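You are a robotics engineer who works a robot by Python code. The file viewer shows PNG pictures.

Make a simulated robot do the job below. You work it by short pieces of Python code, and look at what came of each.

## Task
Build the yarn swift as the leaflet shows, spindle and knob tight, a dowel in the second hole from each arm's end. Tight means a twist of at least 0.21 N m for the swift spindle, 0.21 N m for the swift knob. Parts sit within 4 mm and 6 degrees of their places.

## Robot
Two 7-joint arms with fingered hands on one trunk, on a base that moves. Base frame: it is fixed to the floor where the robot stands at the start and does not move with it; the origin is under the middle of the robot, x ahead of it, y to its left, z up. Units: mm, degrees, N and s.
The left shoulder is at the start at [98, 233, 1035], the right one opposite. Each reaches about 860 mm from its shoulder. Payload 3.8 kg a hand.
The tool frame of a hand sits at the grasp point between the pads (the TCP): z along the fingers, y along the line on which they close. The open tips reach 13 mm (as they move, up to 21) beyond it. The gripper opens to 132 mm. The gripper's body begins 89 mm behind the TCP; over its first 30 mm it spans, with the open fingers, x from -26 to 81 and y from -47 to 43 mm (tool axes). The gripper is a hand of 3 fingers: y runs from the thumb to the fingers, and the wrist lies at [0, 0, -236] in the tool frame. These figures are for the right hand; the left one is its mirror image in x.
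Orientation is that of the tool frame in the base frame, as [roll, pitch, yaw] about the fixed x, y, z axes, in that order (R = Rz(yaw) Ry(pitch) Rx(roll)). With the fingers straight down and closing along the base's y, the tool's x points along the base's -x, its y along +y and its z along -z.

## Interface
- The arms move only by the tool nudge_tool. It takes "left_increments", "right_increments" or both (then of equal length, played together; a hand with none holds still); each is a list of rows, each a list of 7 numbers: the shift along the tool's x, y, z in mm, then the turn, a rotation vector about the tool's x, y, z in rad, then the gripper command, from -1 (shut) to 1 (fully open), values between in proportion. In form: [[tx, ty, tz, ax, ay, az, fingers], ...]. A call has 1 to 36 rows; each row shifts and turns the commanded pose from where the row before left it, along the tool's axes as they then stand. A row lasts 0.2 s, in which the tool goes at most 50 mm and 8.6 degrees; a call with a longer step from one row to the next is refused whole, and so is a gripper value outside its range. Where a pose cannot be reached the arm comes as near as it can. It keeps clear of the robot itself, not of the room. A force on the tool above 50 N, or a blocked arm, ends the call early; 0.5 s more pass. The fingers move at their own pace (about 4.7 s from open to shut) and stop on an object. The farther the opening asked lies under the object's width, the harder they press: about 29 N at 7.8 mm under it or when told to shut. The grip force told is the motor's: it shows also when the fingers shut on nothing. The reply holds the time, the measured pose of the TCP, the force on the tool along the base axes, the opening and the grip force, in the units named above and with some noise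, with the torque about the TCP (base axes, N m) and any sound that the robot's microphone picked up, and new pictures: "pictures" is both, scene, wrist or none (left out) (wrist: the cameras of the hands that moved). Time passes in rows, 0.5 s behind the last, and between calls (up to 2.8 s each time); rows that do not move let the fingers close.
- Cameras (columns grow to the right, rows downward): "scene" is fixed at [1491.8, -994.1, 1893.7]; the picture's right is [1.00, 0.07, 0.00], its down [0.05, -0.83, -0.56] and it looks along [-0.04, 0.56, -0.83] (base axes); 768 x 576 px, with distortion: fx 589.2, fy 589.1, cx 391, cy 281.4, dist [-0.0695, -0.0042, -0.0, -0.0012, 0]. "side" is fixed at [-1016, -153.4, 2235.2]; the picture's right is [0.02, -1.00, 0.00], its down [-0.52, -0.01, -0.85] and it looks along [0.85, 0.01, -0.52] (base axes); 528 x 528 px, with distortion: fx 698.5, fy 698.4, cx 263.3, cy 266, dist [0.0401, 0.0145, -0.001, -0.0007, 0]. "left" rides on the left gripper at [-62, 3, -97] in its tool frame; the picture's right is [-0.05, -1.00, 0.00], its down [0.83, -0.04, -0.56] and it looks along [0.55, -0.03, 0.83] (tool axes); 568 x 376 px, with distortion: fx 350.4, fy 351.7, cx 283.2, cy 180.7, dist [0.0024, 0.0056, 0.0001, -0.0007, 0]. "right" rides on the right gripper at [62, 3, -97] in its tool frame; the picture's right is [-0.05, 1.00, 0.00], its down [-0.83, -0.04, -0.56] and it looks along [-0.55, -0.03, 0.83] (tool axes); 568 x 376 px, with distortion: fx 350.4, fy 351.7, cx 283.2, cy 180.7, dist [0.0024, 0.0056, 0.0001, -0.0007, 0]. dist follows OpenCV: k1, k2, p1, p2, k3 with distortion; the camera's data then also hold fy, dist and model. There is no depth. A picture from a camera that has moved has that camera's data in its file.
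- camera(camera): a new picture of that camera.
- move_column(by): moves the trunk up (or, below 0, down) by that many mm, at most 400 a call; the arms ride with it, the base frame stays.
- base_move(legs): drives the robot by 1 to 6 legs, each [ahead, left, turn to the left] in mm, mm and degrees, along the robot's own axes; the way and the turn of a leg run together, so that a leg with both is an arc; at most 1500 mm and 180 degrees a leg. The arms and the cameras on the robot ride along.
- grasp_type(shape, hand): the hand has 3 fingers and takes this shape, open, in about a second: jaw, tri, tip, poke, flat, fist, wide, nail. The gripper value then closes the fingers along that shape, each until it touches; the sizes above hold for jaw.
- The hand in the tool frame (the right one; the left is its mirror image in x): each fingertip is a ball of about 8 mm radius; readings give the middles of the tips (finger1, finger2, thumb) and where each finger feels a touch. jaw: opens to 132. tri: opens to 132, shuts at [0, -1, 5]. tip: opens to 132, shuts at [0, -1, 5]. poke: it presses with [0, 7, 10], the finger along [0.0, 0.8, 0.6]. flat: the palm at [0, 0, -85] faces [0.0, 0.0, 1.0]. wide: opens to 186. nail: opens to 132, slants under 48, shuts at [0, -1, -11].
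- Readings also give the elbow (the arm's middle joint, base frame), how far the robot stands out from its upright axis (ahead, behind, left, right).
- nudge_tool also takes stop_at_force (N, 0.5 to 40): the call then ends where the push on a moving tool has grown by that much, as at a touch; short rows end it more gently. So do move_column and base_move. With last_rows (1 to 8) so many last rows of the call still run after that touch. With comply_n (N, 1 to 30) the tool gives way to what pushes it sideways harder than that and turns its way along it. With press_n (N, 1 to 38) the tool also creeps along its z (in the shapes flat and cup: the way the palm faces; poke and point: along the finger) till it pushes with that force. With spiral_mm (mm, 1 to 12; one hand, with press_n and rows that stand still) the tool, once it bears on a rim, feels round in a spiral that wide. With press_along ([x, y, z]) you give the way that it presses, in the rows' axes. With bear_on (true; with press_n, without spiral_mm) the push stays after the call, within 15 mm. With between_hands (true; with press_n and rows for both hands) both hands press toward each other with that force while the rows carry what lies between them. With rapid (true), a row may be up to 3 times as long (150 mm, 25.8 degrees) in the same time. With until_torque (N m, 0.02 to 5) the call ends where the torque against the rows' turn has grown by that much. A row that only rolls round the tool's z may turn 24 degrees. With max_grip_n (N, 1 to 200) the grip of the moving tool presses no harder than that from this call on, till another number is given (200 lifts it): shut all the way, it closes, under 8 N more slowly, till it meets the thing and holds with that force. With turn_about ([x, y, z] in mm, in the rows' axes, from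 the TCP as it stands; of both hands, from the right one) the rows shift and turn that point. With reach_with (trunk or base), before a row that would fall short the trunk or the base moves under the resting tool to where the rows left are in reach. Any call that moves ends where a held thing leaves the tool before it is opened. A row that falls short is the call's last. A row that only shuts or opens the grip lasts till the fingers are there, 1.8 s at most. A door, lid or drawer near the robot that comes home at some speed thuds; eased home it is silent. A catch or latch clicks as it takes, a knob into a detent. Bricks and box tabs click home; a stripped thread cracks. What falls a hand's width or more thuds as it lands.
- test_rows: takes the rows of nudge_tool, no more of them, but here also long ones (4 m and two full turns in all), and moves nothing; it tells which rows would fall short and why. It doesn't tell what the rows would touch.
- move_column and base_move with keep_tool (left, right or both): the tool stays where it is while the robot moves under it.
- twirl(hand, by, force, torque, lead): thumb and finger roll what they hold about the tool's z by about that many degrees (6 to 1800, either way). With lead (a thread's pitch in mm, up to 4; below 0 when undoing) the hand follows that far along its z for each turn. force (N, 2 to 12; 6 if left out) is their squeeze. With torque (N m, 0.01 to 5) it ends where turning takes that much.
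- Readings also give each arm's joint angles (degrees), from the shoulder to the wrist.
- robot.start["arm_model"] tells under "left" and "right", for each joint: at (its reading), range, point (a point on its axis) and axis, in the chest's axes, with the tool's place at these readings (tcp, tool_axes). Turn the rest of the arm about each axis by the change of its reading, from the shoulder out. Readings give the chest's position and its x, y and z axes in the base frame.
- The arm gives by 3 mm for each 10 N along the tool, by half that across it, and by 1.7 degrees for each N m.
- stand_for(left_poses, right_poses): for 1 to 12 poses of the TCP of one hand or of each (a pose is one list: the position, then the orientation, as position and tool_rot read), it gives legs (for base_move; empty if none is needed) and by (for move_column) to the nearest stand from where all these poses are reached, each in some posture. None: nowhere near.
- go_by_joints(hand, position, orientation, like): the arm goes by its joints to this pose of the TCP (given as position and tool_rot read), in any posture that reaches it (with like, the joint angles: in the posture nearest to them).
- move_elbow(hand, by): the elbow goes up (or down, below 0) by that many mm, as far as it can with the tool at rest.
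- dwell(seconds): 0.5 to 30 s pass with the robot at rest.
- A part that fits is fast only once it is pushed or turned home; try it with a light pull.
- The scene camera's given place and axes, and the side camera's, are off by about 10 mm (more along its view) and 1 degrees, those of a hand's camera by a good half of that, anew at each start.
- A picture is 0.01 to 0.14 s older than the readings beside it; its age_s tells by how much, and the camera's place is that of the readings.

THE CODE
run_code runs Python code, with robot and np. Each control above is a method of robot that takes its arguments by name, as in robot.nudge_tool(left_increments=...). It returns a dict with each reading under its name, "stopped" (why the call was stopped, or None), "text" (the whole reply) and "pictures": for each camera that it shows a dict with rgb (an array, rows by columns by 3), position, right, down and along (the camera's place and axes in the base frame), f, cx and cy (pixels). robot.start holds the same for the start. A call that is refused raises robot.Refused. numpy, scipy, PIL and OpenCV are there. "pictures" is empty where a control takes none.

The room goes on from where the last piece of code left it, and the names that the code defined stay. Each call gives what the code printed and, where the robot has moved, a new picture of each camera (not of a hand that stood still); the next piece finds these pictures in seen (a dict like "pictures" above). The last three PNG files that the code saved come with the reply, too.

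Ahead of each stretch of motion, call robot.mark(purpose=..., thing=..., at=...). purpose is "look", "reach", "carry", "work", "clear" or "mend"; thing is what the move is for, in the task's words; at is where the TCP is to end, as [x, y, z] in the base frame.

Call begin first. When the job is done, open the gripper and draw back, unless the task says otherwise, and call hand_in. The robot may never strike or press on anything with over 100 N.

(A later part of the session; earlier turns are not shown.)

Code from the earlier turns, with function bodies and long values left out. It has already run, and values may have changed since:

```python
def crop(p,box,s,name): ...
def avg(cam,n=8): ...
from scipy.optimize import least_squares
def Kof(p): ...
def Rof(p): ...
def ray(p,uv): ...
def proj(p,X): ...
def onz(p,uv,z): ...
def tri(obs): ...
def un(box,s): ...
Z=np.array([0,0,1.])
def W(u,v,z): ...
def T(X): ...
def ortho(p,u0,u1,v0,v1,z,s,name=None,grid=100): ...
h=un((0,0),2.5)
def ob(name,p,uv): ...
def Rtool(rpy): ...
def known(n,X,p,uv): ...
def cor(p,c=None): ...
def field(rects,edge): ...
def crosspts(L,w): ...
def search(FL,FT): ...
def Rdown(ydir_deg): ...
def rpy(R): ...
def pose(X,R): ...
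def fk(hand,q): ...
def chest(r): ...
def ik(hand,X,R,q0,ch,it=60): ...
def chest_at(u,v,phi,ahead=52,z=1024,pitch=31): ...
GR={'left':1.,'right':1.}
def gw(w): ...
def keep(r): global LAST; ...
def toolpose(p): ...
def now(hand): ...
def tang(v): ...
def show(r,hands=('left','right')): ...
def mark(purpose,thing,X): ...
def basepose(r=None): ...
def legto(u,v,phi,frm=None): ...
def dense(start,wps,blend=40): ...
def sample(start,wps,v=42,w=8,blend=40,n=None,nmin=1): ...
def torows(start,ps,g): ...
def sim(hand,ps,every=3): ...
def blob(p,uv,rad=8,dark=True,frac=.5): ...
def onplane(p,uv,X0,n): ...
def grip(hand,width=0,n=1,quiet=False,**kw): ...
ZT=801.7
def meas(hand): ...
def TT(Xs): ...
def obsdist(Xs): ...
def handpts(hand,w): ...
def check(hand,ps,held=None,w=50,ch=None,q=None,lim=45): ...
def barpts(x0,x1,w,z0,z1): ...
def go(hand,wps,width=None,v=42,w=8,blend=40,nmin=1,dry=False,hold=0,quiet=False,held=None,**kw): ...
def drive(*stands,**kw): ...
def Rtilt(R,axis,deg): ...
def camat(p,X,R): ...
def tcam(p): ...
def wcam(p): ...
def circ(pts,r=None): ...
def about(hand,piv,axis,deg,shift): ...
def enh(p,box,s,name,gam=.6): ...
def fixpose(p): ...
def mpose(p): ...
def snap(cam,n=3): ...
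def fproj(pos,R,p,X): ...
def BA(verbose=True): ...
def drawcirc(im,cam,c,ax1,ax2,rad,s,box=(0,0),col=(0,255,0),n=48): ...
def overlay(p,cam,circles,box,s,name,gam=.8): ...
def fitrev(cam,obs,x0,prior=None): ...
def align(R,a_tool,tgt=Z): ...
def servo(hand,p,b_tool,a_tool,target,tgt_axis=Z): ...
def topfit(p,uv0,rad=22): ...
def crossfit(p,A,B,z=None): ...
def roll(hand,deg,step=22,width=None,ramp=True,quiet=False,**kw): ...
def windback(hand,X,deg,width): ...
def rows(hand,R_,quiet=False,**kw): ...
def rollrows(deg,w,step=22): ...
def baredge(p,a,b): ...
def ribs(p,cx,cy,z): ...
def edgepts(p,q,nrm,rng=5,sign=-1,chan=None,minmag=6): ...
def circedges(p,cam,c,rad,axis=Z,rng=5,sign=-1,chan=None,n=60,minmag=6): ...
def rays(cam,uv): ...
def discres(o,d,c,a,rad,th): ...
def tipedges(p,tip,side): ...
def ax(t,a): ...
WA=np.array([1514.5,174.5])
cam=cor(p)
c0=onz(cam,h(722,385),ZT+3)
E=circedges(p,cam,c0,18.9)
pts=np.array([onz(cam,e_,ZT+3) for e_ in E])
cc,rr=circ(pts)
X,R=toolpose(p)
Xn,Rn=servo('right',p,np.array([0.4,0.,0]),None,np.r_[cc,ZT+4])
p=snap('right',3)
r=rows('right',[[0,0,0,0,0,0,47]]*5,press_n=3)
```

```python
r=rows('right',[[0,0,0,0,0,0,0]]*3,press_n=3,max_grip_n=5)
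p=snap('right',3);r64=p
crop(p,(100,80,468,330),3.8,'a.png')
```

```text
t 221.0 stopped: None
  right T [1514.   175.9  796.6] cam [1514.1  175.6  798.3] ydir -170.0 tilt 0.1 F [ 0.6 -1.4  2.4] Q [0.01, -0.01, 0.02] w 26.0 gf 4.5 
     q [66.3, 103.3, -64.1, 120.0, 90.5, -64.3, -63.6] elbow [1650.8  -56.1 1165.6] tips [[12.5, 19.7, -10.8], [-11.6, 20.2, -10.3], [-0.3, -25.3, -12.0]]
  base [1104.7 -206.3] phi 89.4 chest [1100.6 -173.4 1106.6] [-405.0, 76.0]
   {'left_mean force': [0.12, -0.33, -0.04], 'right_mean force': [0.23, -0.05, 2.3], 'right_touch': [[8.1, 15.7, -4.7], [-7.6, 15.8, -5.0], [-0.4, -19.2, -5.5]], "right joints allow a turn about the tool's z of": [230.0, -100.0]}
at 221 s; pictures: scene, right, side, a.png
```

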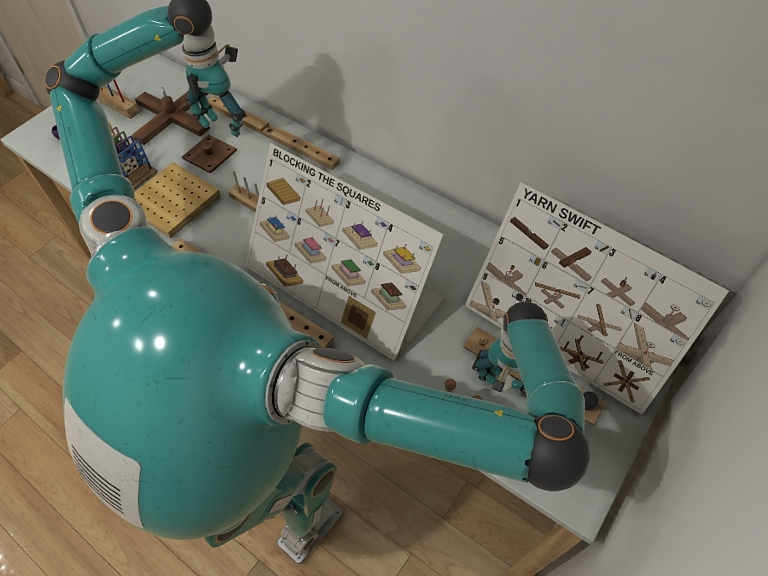

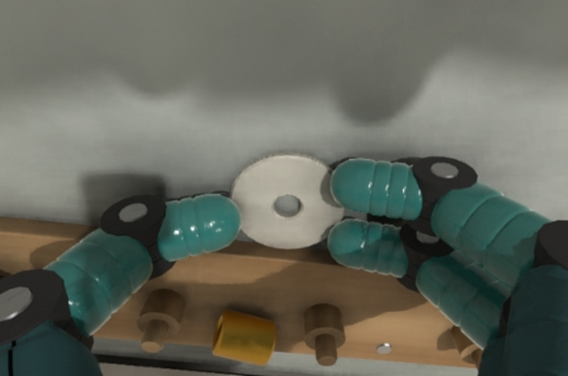

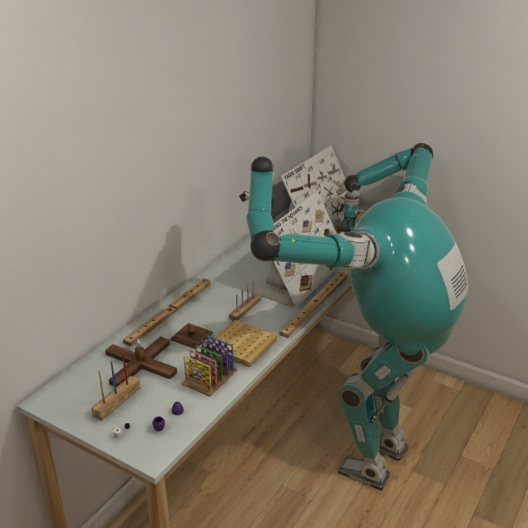

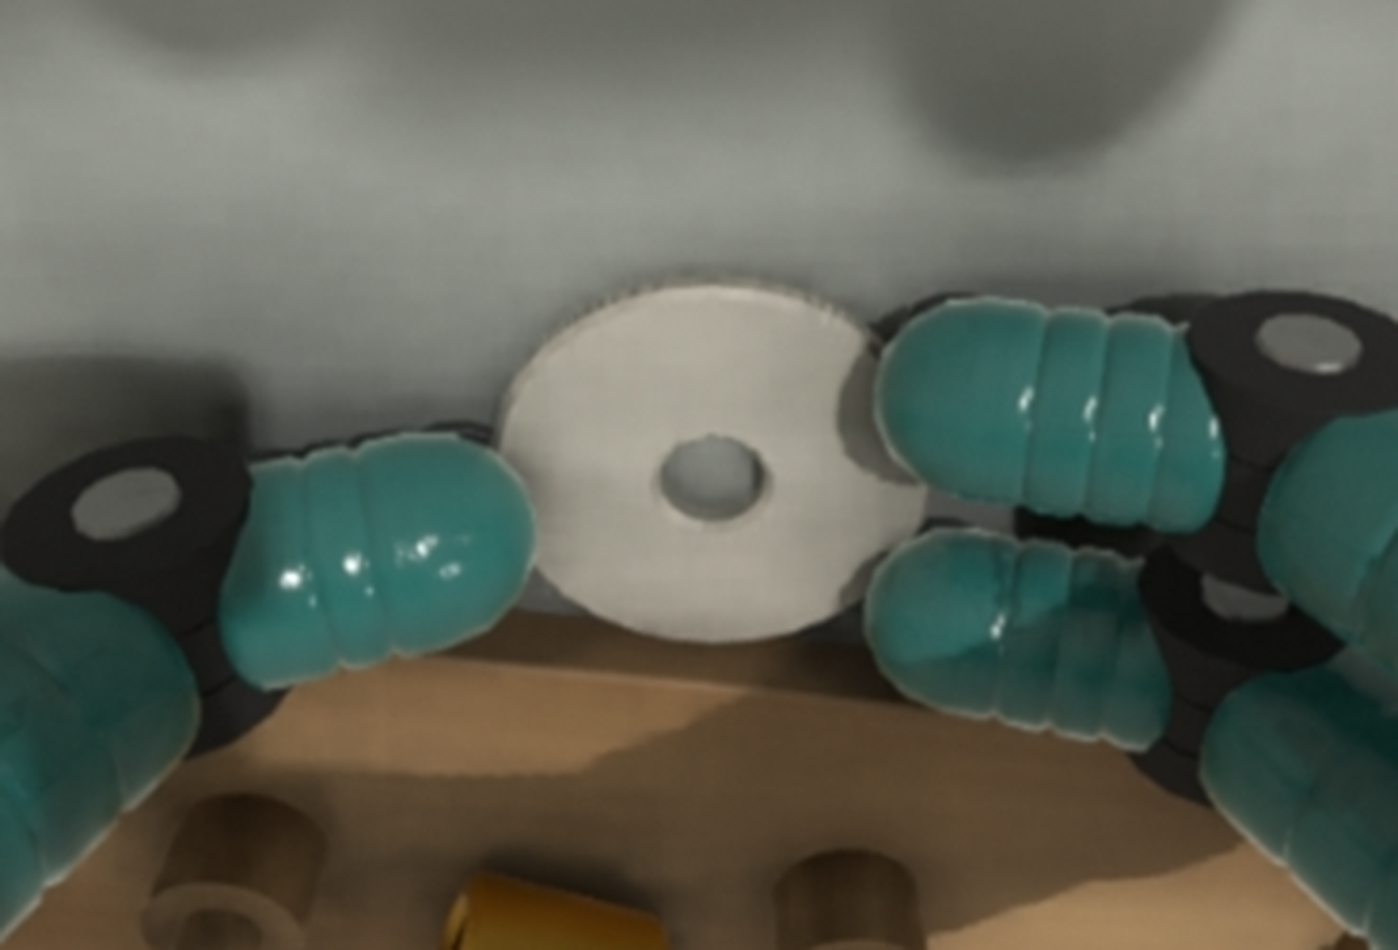

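```python
mark('carry','first washer',W(347,350,ZT+60))
r=rows('right',[[0.3,0,-4,0,0,0,0]]+[[0.3,0,-8,0,0,0,0]]*5)
p=snap('right',3);r65=p
crop(p,(100,80,468,330),3.8,'a.png')
```

```text
t 222.6 stopped: None
  right T [1515.   173.3  839.7] cam [1515.1  172.   840.8] ydir -170.0 tilt 0.1 F [ 0.2  0.4 -0.5] Q [0.03, -0.02, 0.01] w 25.6 gf 4.6 
     q [68.9, 107.4, -60.8, 121.6, 96.0, -68.4, -65.6] elbow [1648.   -73.7 1183.3] tips [[12.5, 19.7, -10.8], [-11.6, 20.2, -10.3], [-0.3, -25.3, -12.0]]
  base [1104.6 -206.3] phi 89.4 chest [1100.7 -173.4 1106.6] [-405.0, 76.0]
   {'right_touch': [[8.1, 14.9, -5.4], [-8.1, 15.3, -4.3], [0.5, -19.3, -4.3]], "right joints allow a turn about the tool's z of": [230.0, -100.0]}
at 223 s; pictures: scene, right, side, a.png
```

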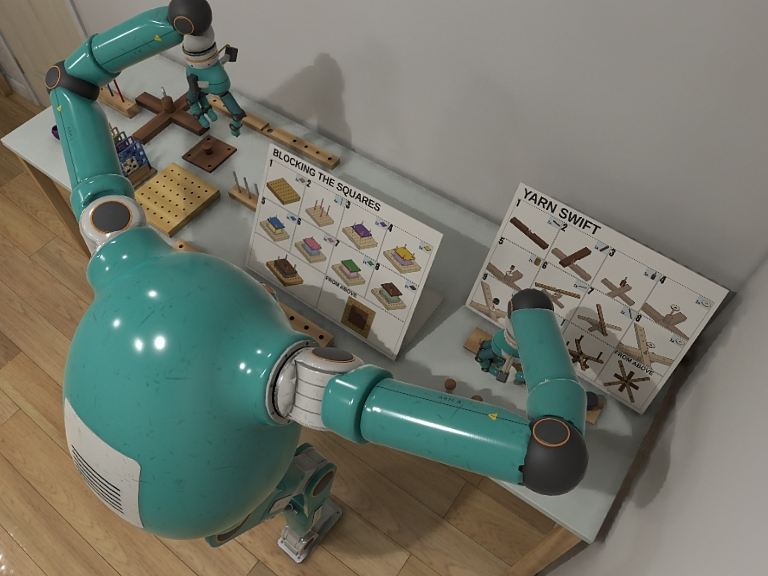

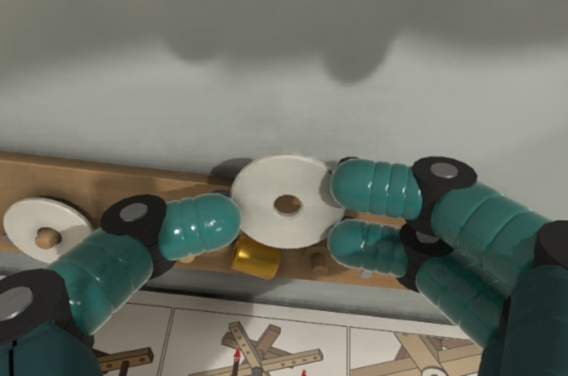

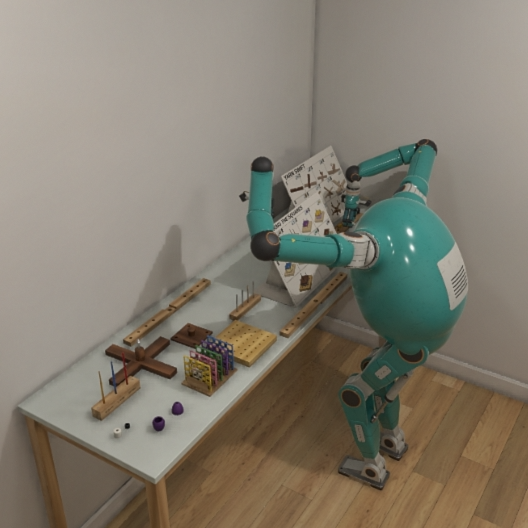

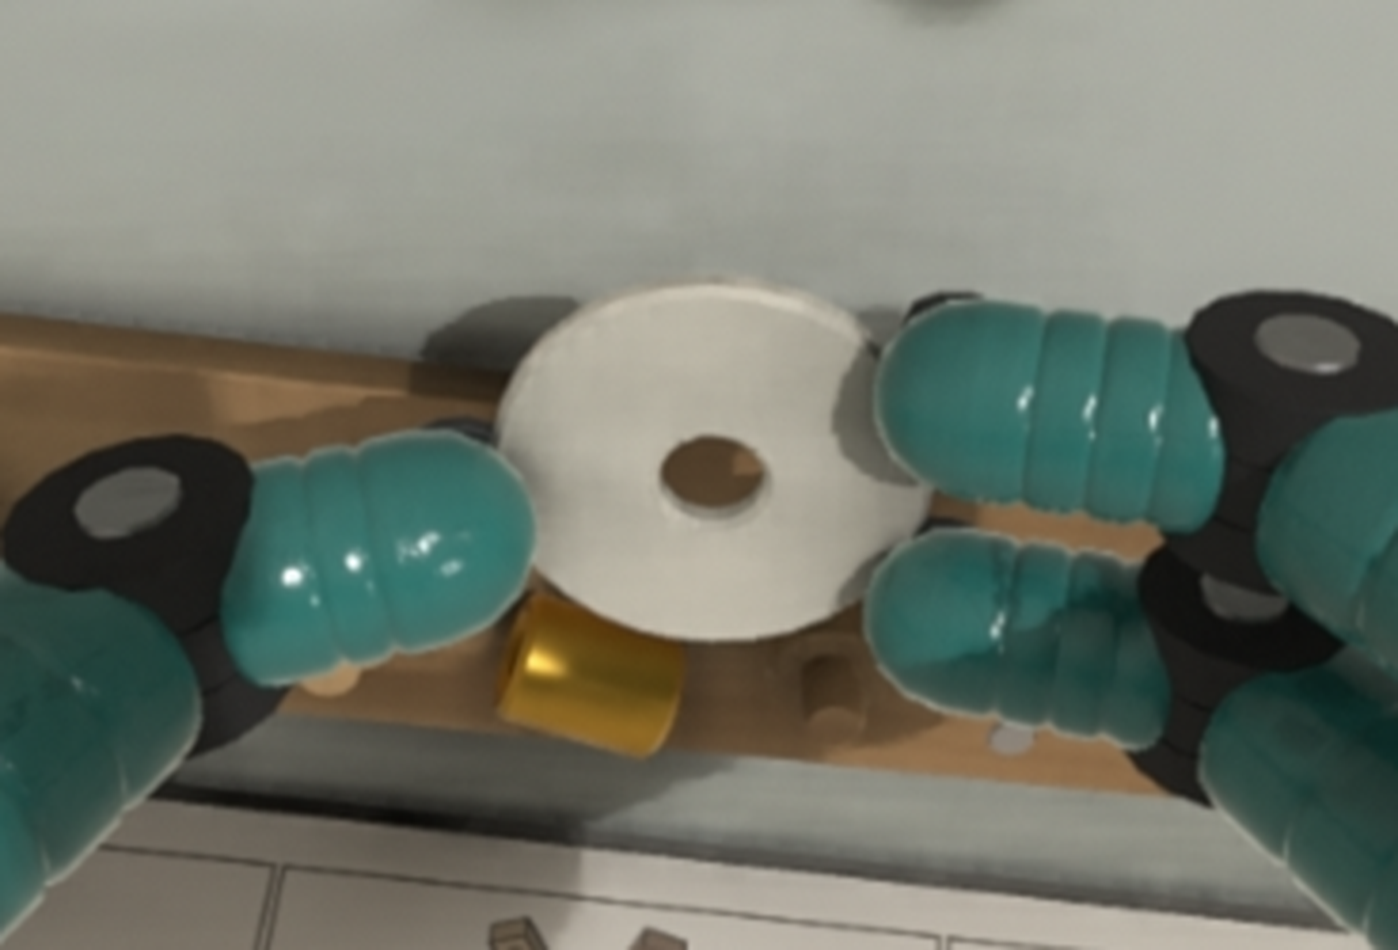

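```python
wp=[(W(1512,168,950),Rdown(187)),(W(1395,112,1020),Rdown(180))]
go('right',wp,dry=True,blend=60)
print(GR)
r=go('right',wp,blend=60,v=35)
if not r['stopped'] and 'right_touch' in r:
    r=drive((410,-196,90))
    p=snap('right',3);crop(p,(0,0,568,376),2.5,'a.png')
```

```text
ikerr 0.2 q [ 91. 104. -39. 136. 120. -97. -29.] elbow [1638.   -54.1 1203.2] [((24, 0), ('hand', 'pboard')), ((31, 0), ('hand', 'dowels'))]
8 every row is in reach
{'left': -0.21212121212121215, 'right': -1.0}
t 224.9 stopped: None
  right T [1394.7  110.4 1017.8] cam [1394.6  110.7 1018.6] ydir -180.0 tilt 0.2 F [ 0.3 -0.7  0. ] Q [0.04, 0.0, 0.0] w 25.5 gf 5.1 
     q [88.8, 104.1, -36.6, 136.2, 119.8, -97.3, -29.0] elbow [1642.3  -53.5 1204.2] tips [[12.5, 19.7, -10.8], [-11.6, 20.2, -10.3], [-0.3, -25.3, -12.0]]
  base [1104.6 -206.3] phi 89.4 chest [1100.8 -173.3 1106.6] [-405.0, 76.0]
   {'right_touch': [[7.7, 15.1, -5.4], [-7.8, 15.1, -5.2], [0.0, -18.5, -4.1]], "right joints allow a turn about the tool's z of": [200.0, -140.0]}
   target [1395.  112. 1020.] meas [1394.6  110.6 1018.2]
t 231.4 stopped: None
  left T [ 114.2  177.4 1116.6] cam [ 114.3  176.6 1117.5] ydir -175.1 tilt 0.1 F [-0.   0.8 -0.3] Q [0.0, 0.01, 0.04] w 51.9 gf 0.1 
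     q [112.1, 89.6, -47.1, 113.7, -59.5, 114.9, -25.5] elbow [ -98.6   23.1 1212.7] tips [[-12.7, 32.8, 5.1], [11.9, 33.5, 5.4], [0.1, -34.7, 4.4]]
  right T [ 692.5  121.1 1017.8] cam [ 694.5  120.7 1017.7] ydir -178.7 tilt 0.2 F [ 0.1 -0.5 -0.1] Q [-0.04, 0.05, 0.0] w 25.5 gf 5.7 
     q [88.8, 104.1, -36.6, 136.1, 119.9, -97.3, -29.1] elbow [ 940.4  -39.4 1199.6] tips [[12.5, 19.7, -10.8], [-11.6, 20.2, -10.3], [-0.3, -25.3, -12.0]]
  base [ 406.  -202.9] phi 90.8 chest [ 406.5 -168.8 1106.2] [-405.0, 76.0]
   {'right_touch': [[8.0, 15.1, -4.6], [-8.0, 14.7, -4.9], [-0.3, -18.7, -4.3]]}
at 231 s; pictures: scene, right, left, side, a.png
```

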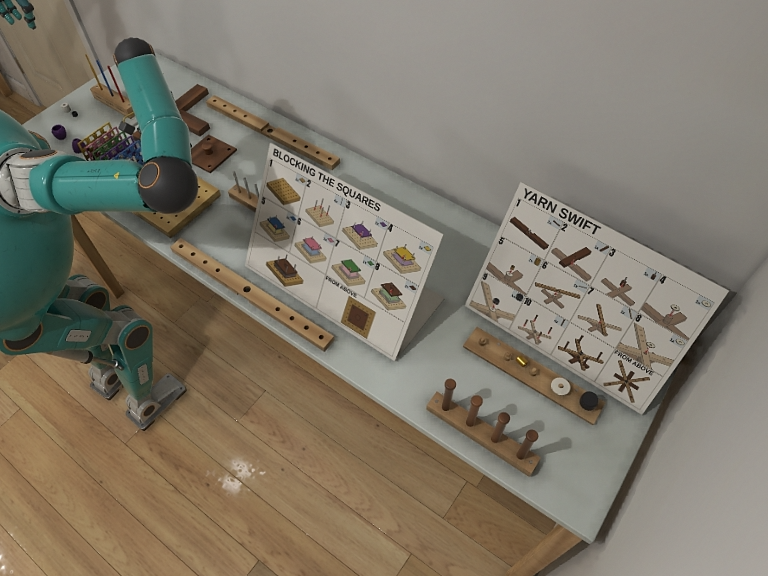

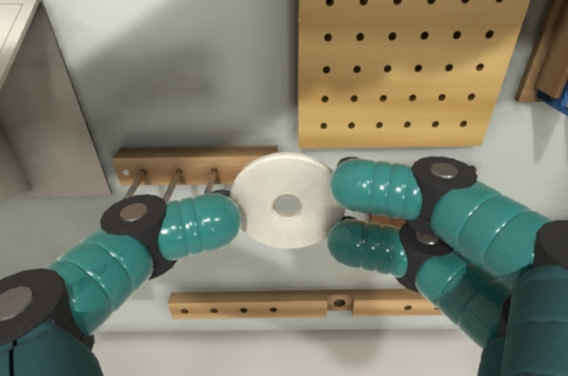

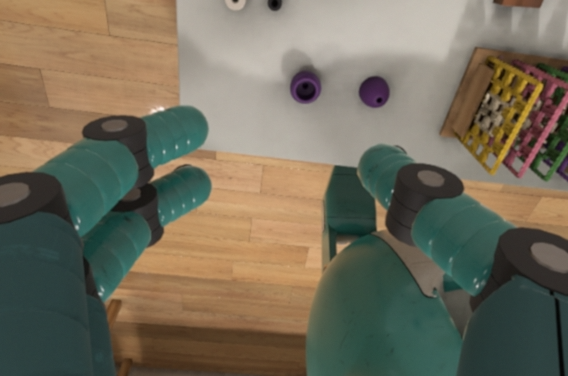

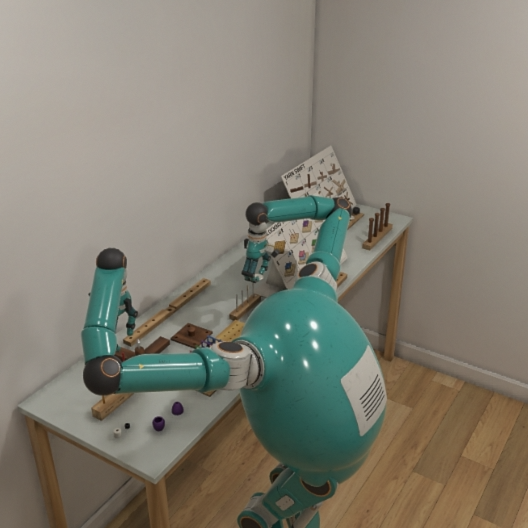

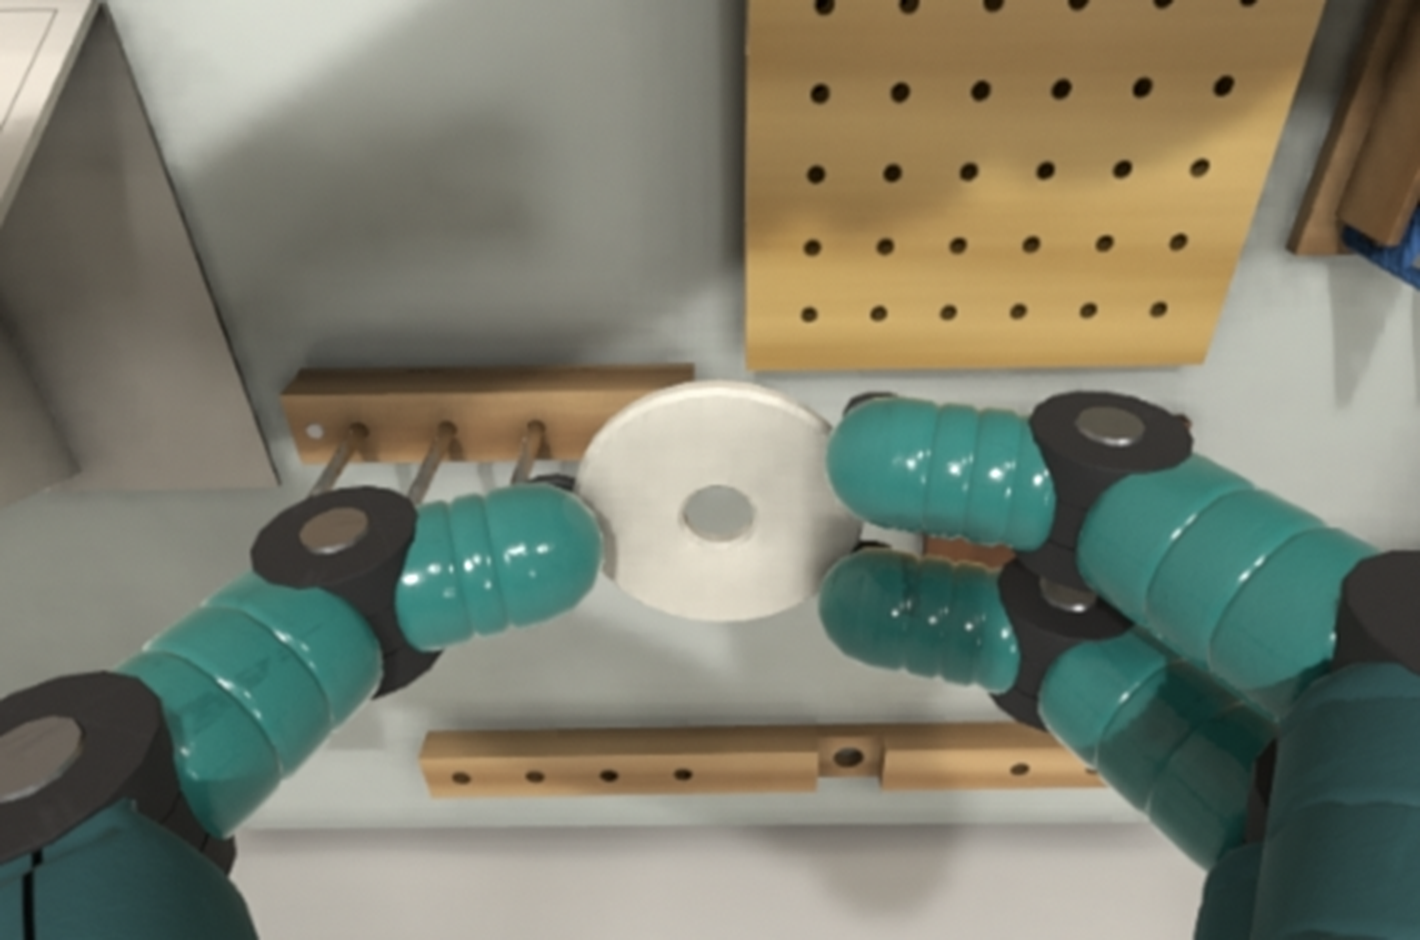

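```python
r66=p
wp=[(W(420,310,1012),Rdown(180)),(W(347,350,968),Rdown(180))]
go('right',wp,dry=True,blend=60)
r=go('right',wp,blend=60,v=38)
p=snap('right',4);r67=p;crop(p,(0,0,568,376),2.5,'a.png');crop(p,(220,80,360,260),6,'b.png')
```

```text
ikerr 0.1 q [ 116.   24.  -63.   63.   88. -102.  -25.] elbow [ 599.2  201.1 1143.7] []
12 every row is in reach
t 234.5 stopped: None
  right T [346.8 350.5 967.4] cam [347.6 350.2 969. ] ydir -179.5 tilt 0.1 F [ 0.5 -0.2  0.6] Q [0.02, -0.03, -0.01] w 25.0 gf 5.1 
     q [119.8, 25.0, -70.4, 62.5, 94.7, -97.6, -25.5] elbow [ 600.7  198.  1162.7] tips [[12.5, 19.9, -10.4], [-12.8, 20.5, -9.9], [-1.2, -24.0, -11.4]]
  base [ 405.9 -202.9] phi 90.8 chest [ 405.9 -168.6 1105.9] [-405.0, 76.0]
   {'right_touch': [[7.9, 16.4, -3.8], [-8.2, 15.6, -4.0], [2.1, -18.4, -4.4]], "right joints allow a turn about the tool's z of": [200.0, -140.0]}
   target [347. 350. 968.] meas [347.2 350.3 968.2]
at 234 s; pictures: scene, right, side, a.png, b.png
```

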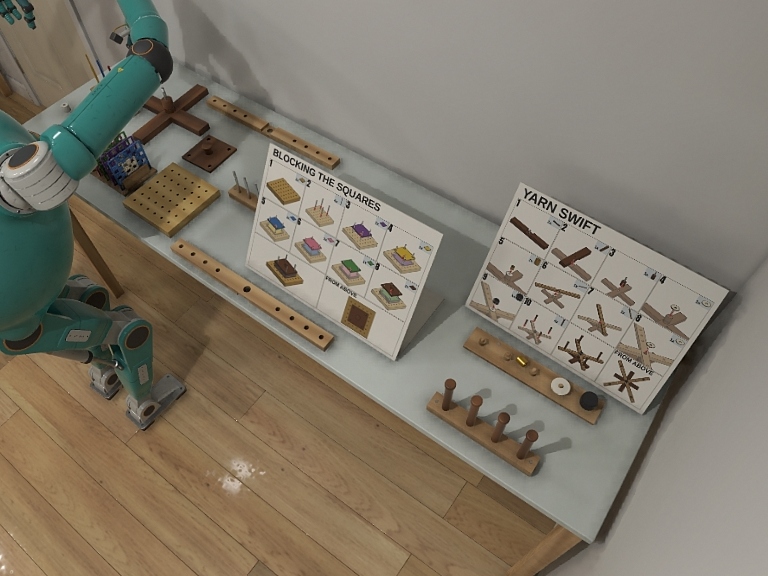

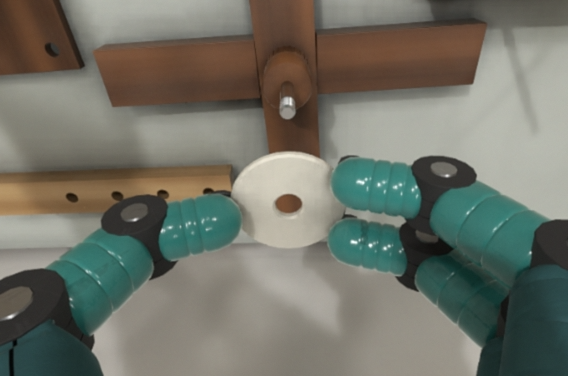

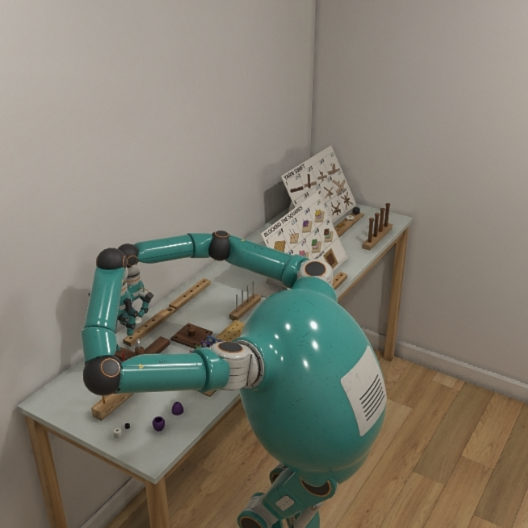

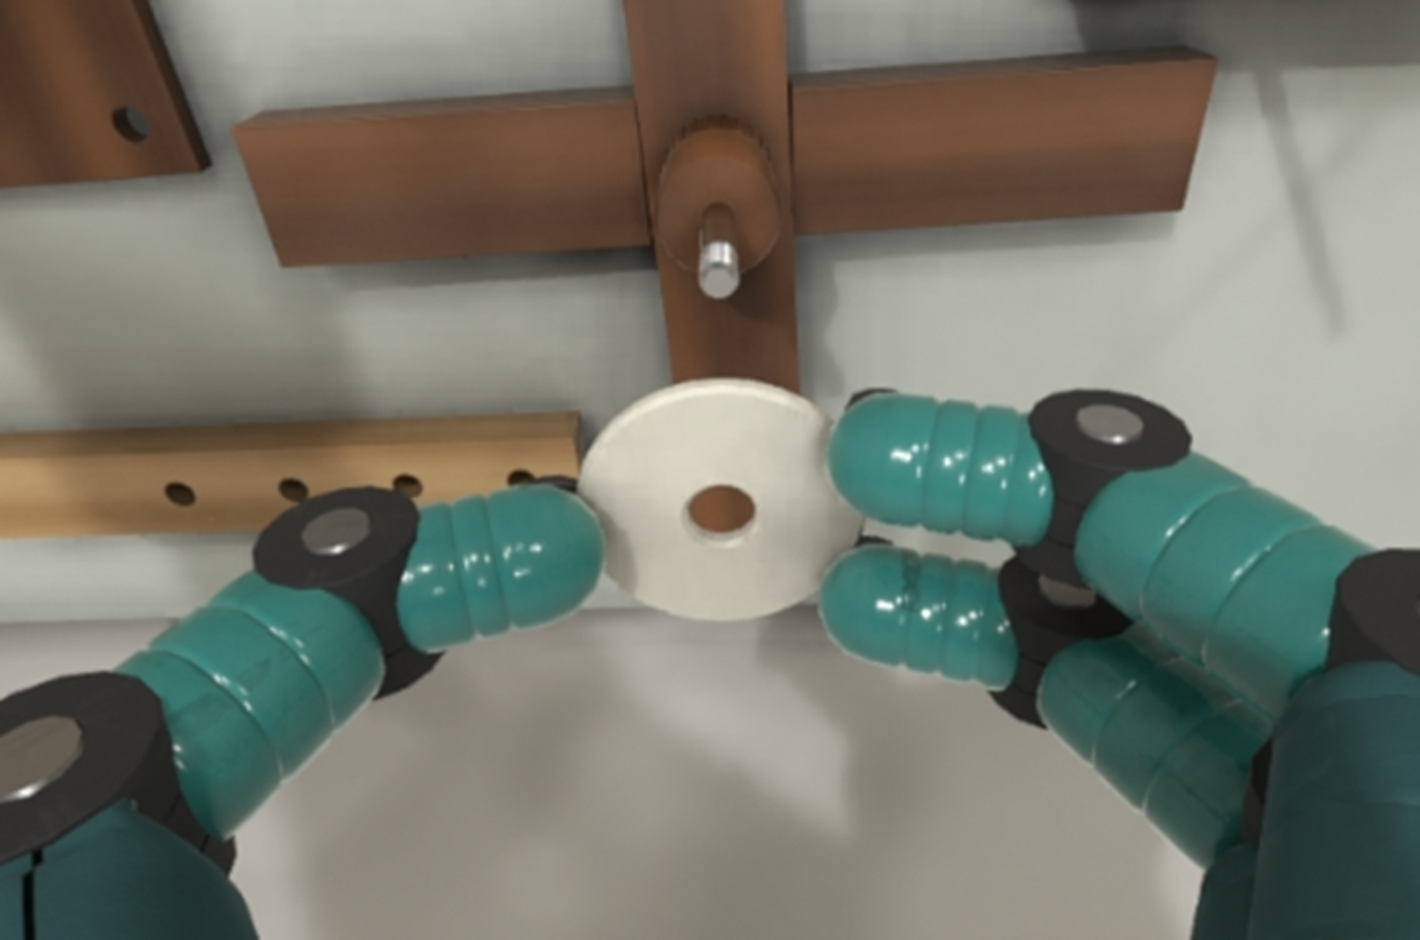

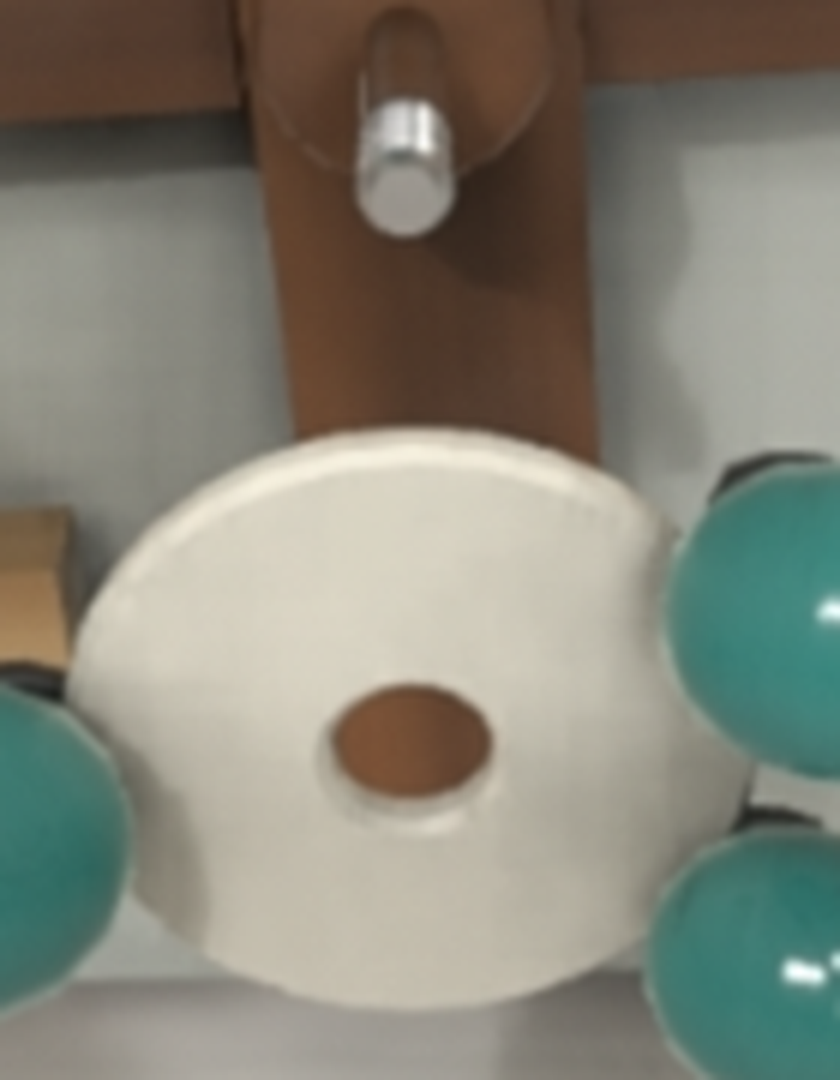

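```python
u_=un((220,80,360,260),6);tc=tcam(p);cam=cor(p)
for z in (-5,-3.7,-2): print(z,onz(tc,u_(413,741),z))
# disc fit in tool frame
E=circedges(p,tc,np.array([0,0,-4.]),18.9,rng=5)
o=np.array(tc['position']);d=rays(tc,E);d=d[1] if isinstance(d,tuple) else d
s=least_squares(lambda x:discres(o,d,x[:3],np.array([x[3],x[4],1])/np.linalg.norm([x[3],x[4],1]),18.9,2.2),[0,0,-4,0,0],loss='cauchy',f_scale=.1);print(np.round(s.x,3).tolist(),np.median(abs(s.fun)))
X,R=toolpose(p)
for hh in (97,99,101):
    S=onz(cam,u_(406,198),ZT+hh);print(hh,T(S),R.T@(S-X))
overlay(p,cam,[(np.r_[onz(cam,u_(406,198),ZT+99)[:2],ZT+hh],rr) for hh,rr in((99,3),(60,4),(60,15),(20,15))],(240,30,340,130),9,'a.png')
```

```text
-5 [ 0.  -0.6 -5. ]
-3.7 [-1.  -0.6 -3.7]
-2 [-2.3 -0.6 -2. ]
[0.032, -0.847, -5.342, -0.026, -0.051] 0.03947585695754441
97 [347.7 349.8 898.7] [ 0.4 -0.7 69.5]
99 [347.7 348.9 900.7] [ 1.3 -0.7 67.5]
101 [347.7 348.1 902.7] [ 2.1 -0.7 65.5]
at 234 s; pictures: a.png
```

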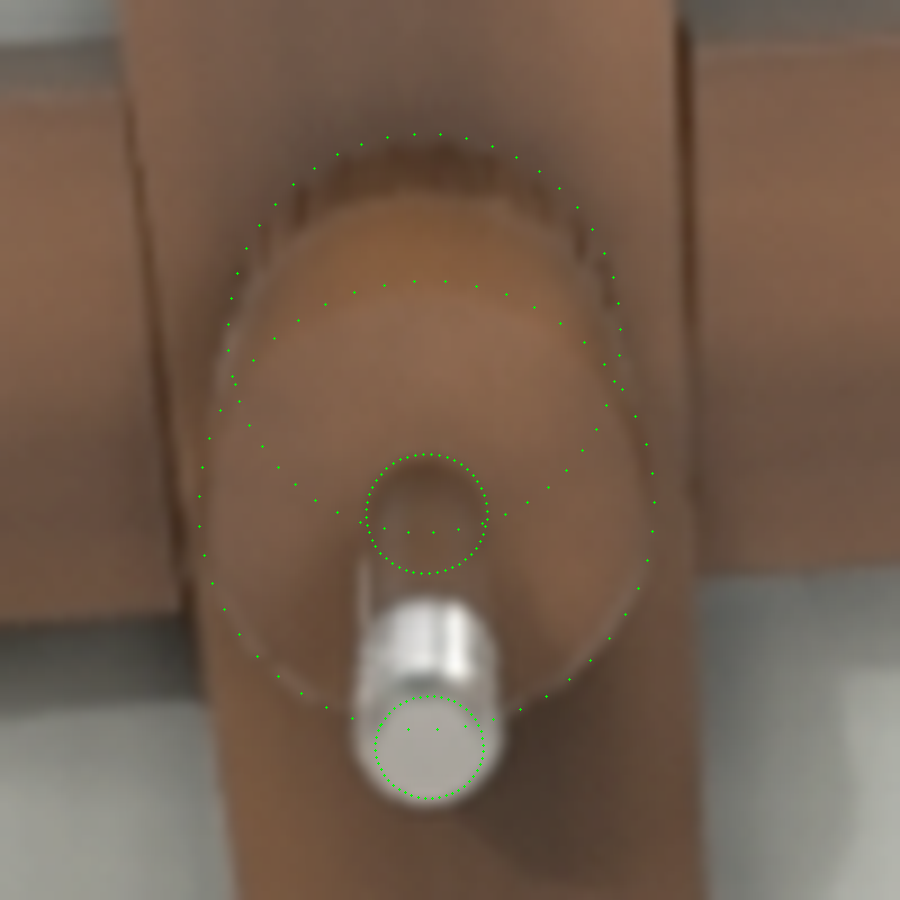

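```python
HW=np.array([0.1,-0.6,-5.2]);ST=onz(cam,u_(406,198),ZT+99)
Xn,Rn=servo('right',p,HW,None,ST+4*Z)
r=go('right',[(Xn,Rn)],v=22)
p=snap('right',4);r68=p;crop(p,(255,170,325,240),12,'b.png')
X,R=toolpose(p);print(R.T@(ST-X))
```

```text
t 236.0 stopped: None
  right T [344.8 348.9 899.6] cam [345.3 349.3 899.4] ydir -179.5 tilt 0.1 F [ 0.4 -0.2  0.5] Q [-0.02, 0.03, -0.02] w 25.0 gf 4.9 
     q [113.2, 24.3, -72.2, 65.7, 90.2, -92.2, -24.0] elbow [ 605.7  202.3 1120.2] tips [[12.5, 19.9, -10.4], [-12.8, 20.5, -9.9], [-1.2, -24.0, -11.4]]
  base [ 405.9 -202.9] phi 90.8 chest [ 405.8 -168.7 1105.9] [-405.0, 76.0]
   {'right_touch': [[8.0, 15.4, -5.2], [-8.1, 16.2, -4.2], [2.9, -17.7, -4.1]], "right joints allow a turn about the tool's z of": [190.0, -140.0]}
   target [346.9 348.7 899.3] meas [345.1 349.1 899.5]
[ 0.2 -2.6 -1.2]
at 236 s; pictures: scene, right, side, b.png
```

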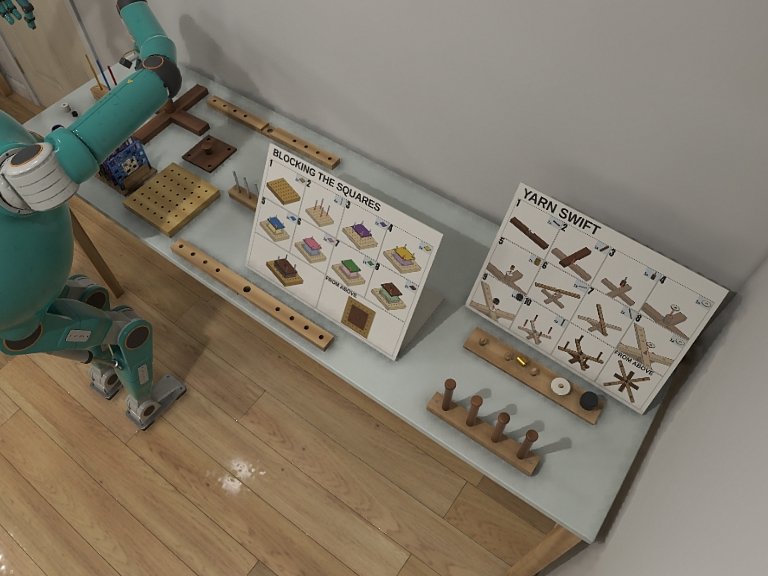

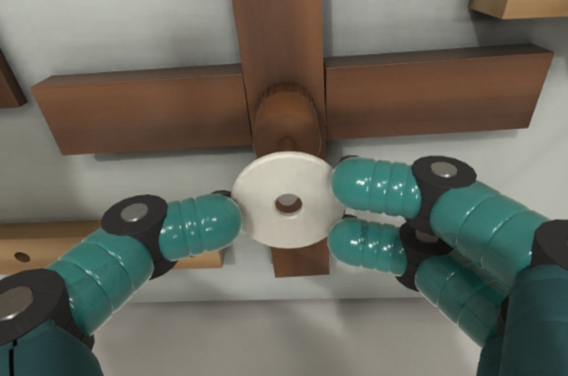

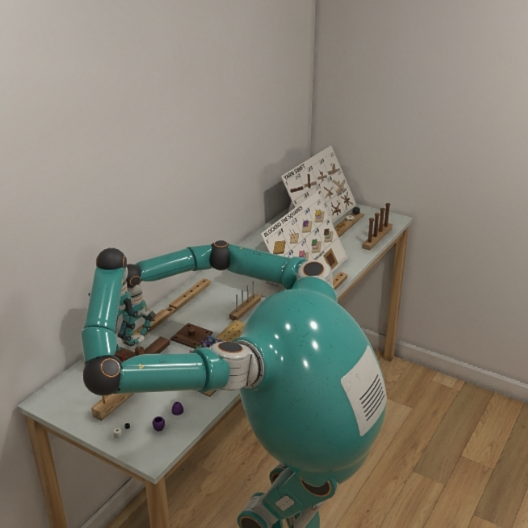

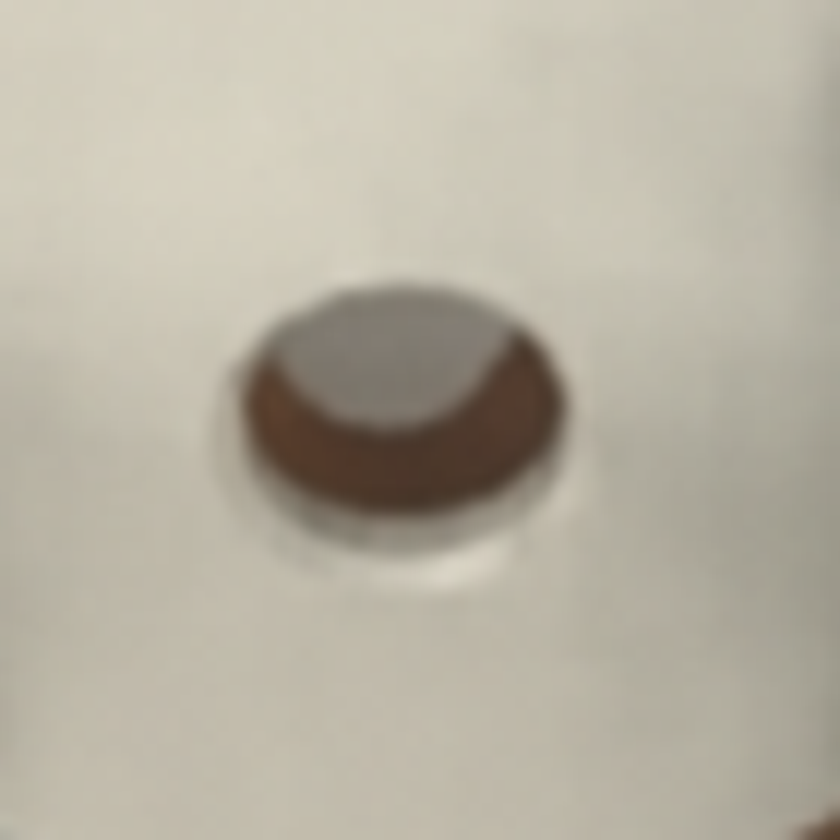

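```python
u_=un((255,170,325,240),12);tc=tcam(p);cam=cor(p)
for hh in (98,99,100):
    pts=np.array([onz(cam,u_(*a),ZT+hh-1) for a in [(278,365),(310,405),(385,430),(460,410),(513,335)]]);cc,rr=circ(pts);c2,e_=circ(pts,4.0)
    print(hh,rr,R.T@(np.r_[cc,ZT+hh]-X),R.T@(np.r_[c2,ZT+hh]-X),e_)
    if hh==99: S2=np.r_[c2,ZT+hh]
overlay(p,cam,[(np.r_[S2[:2],ZT+hh],rr) for hh,rr in((98,4),(60,4),(60,15),(20,15))],(230,70,350,230),6,'a.png',gam=.6)
```

```text
98 3.508586161576617 [-1.9 -1.  -0.2] [-1.2 -1.1 -0.2] 0.3201649876024555
99 3.4727930955620465 [-1.1 -1.  -1.2] [-0.4 -1.1 -1.2] 0.3370631962048103
100 3.4370000292592375 [-0.4 -1.  -2.2] [ 0.4 -1.  -2.2] 0.35330635298970536
at 236 s; pictures: a.png
```

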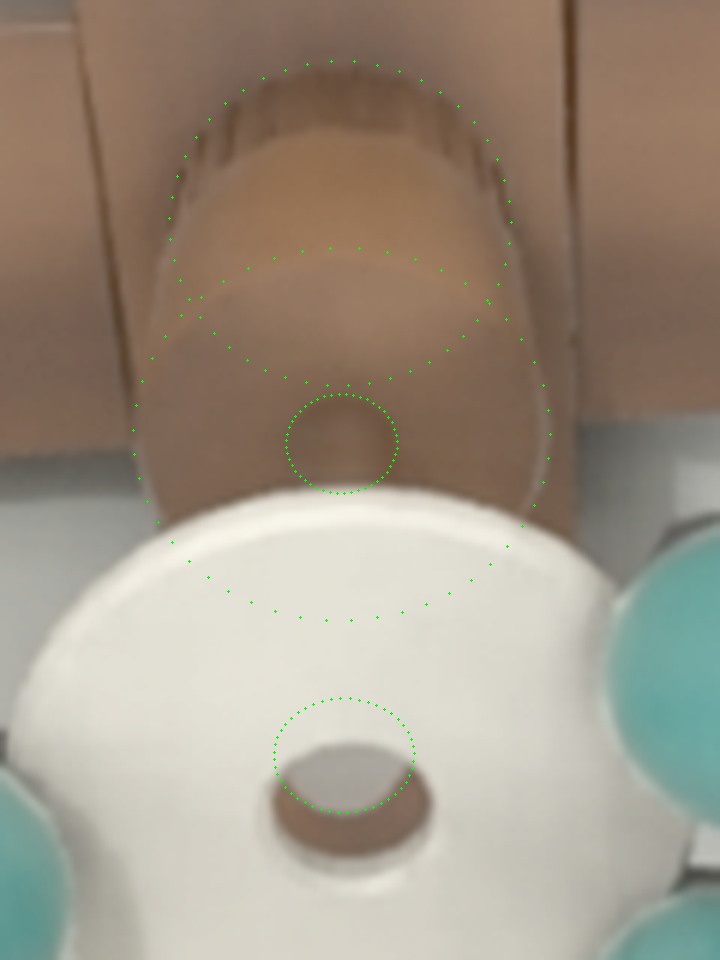

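```python
r=rows('right',[[-0.5,-0.45,1,0,0,0,0],[0,0,2,0,0,0,0],[0,0,3,0,0,0,0]]+[[0,-0.03,4.5,0,0,0,0]]*7+[[0,0,2.5,0,0,0,0],[0,0,1.3,0,0,0,0]],stop_at_force=2.5)
p=snap('right',4);r69=p;crop(p,(100,80,468,330),3.8,'a.png')
```

```text
t 238.6 stopped: None
  right T [345.6 349.8 858.3] cam [348.3 349.  859.9] ydir 179.9 tilt 0.1 F [-1.   0.5 -0.3] Q [0.01, -0.02, 0.02] w 25.1 gf 5.4 
     q [110.2, 23.5, -74.9, 65.5, 88.7, -88.4, -23.7] elbow [ 608.5  202.5 1106. ] tips [[11.6, 19.3, -11.4], [-12.1, 19.8, -11.1], [-1.2, -24.0, -11.4]]
  base [ 405.9 -202.9] phi 90.8 chest [ 406.6 -168.1 1108.1] [-405.0, 76.0]
   {'right_touch': [[8.2, 16.1, -4.8], [-8.2, 15.6, -5.1], [2.5, -18.5, -3.6]], "right joints allow a turn about the tool's z of": [190.0, -140.0]}
at 239 s; pictures: scene, right, side, a.png
```

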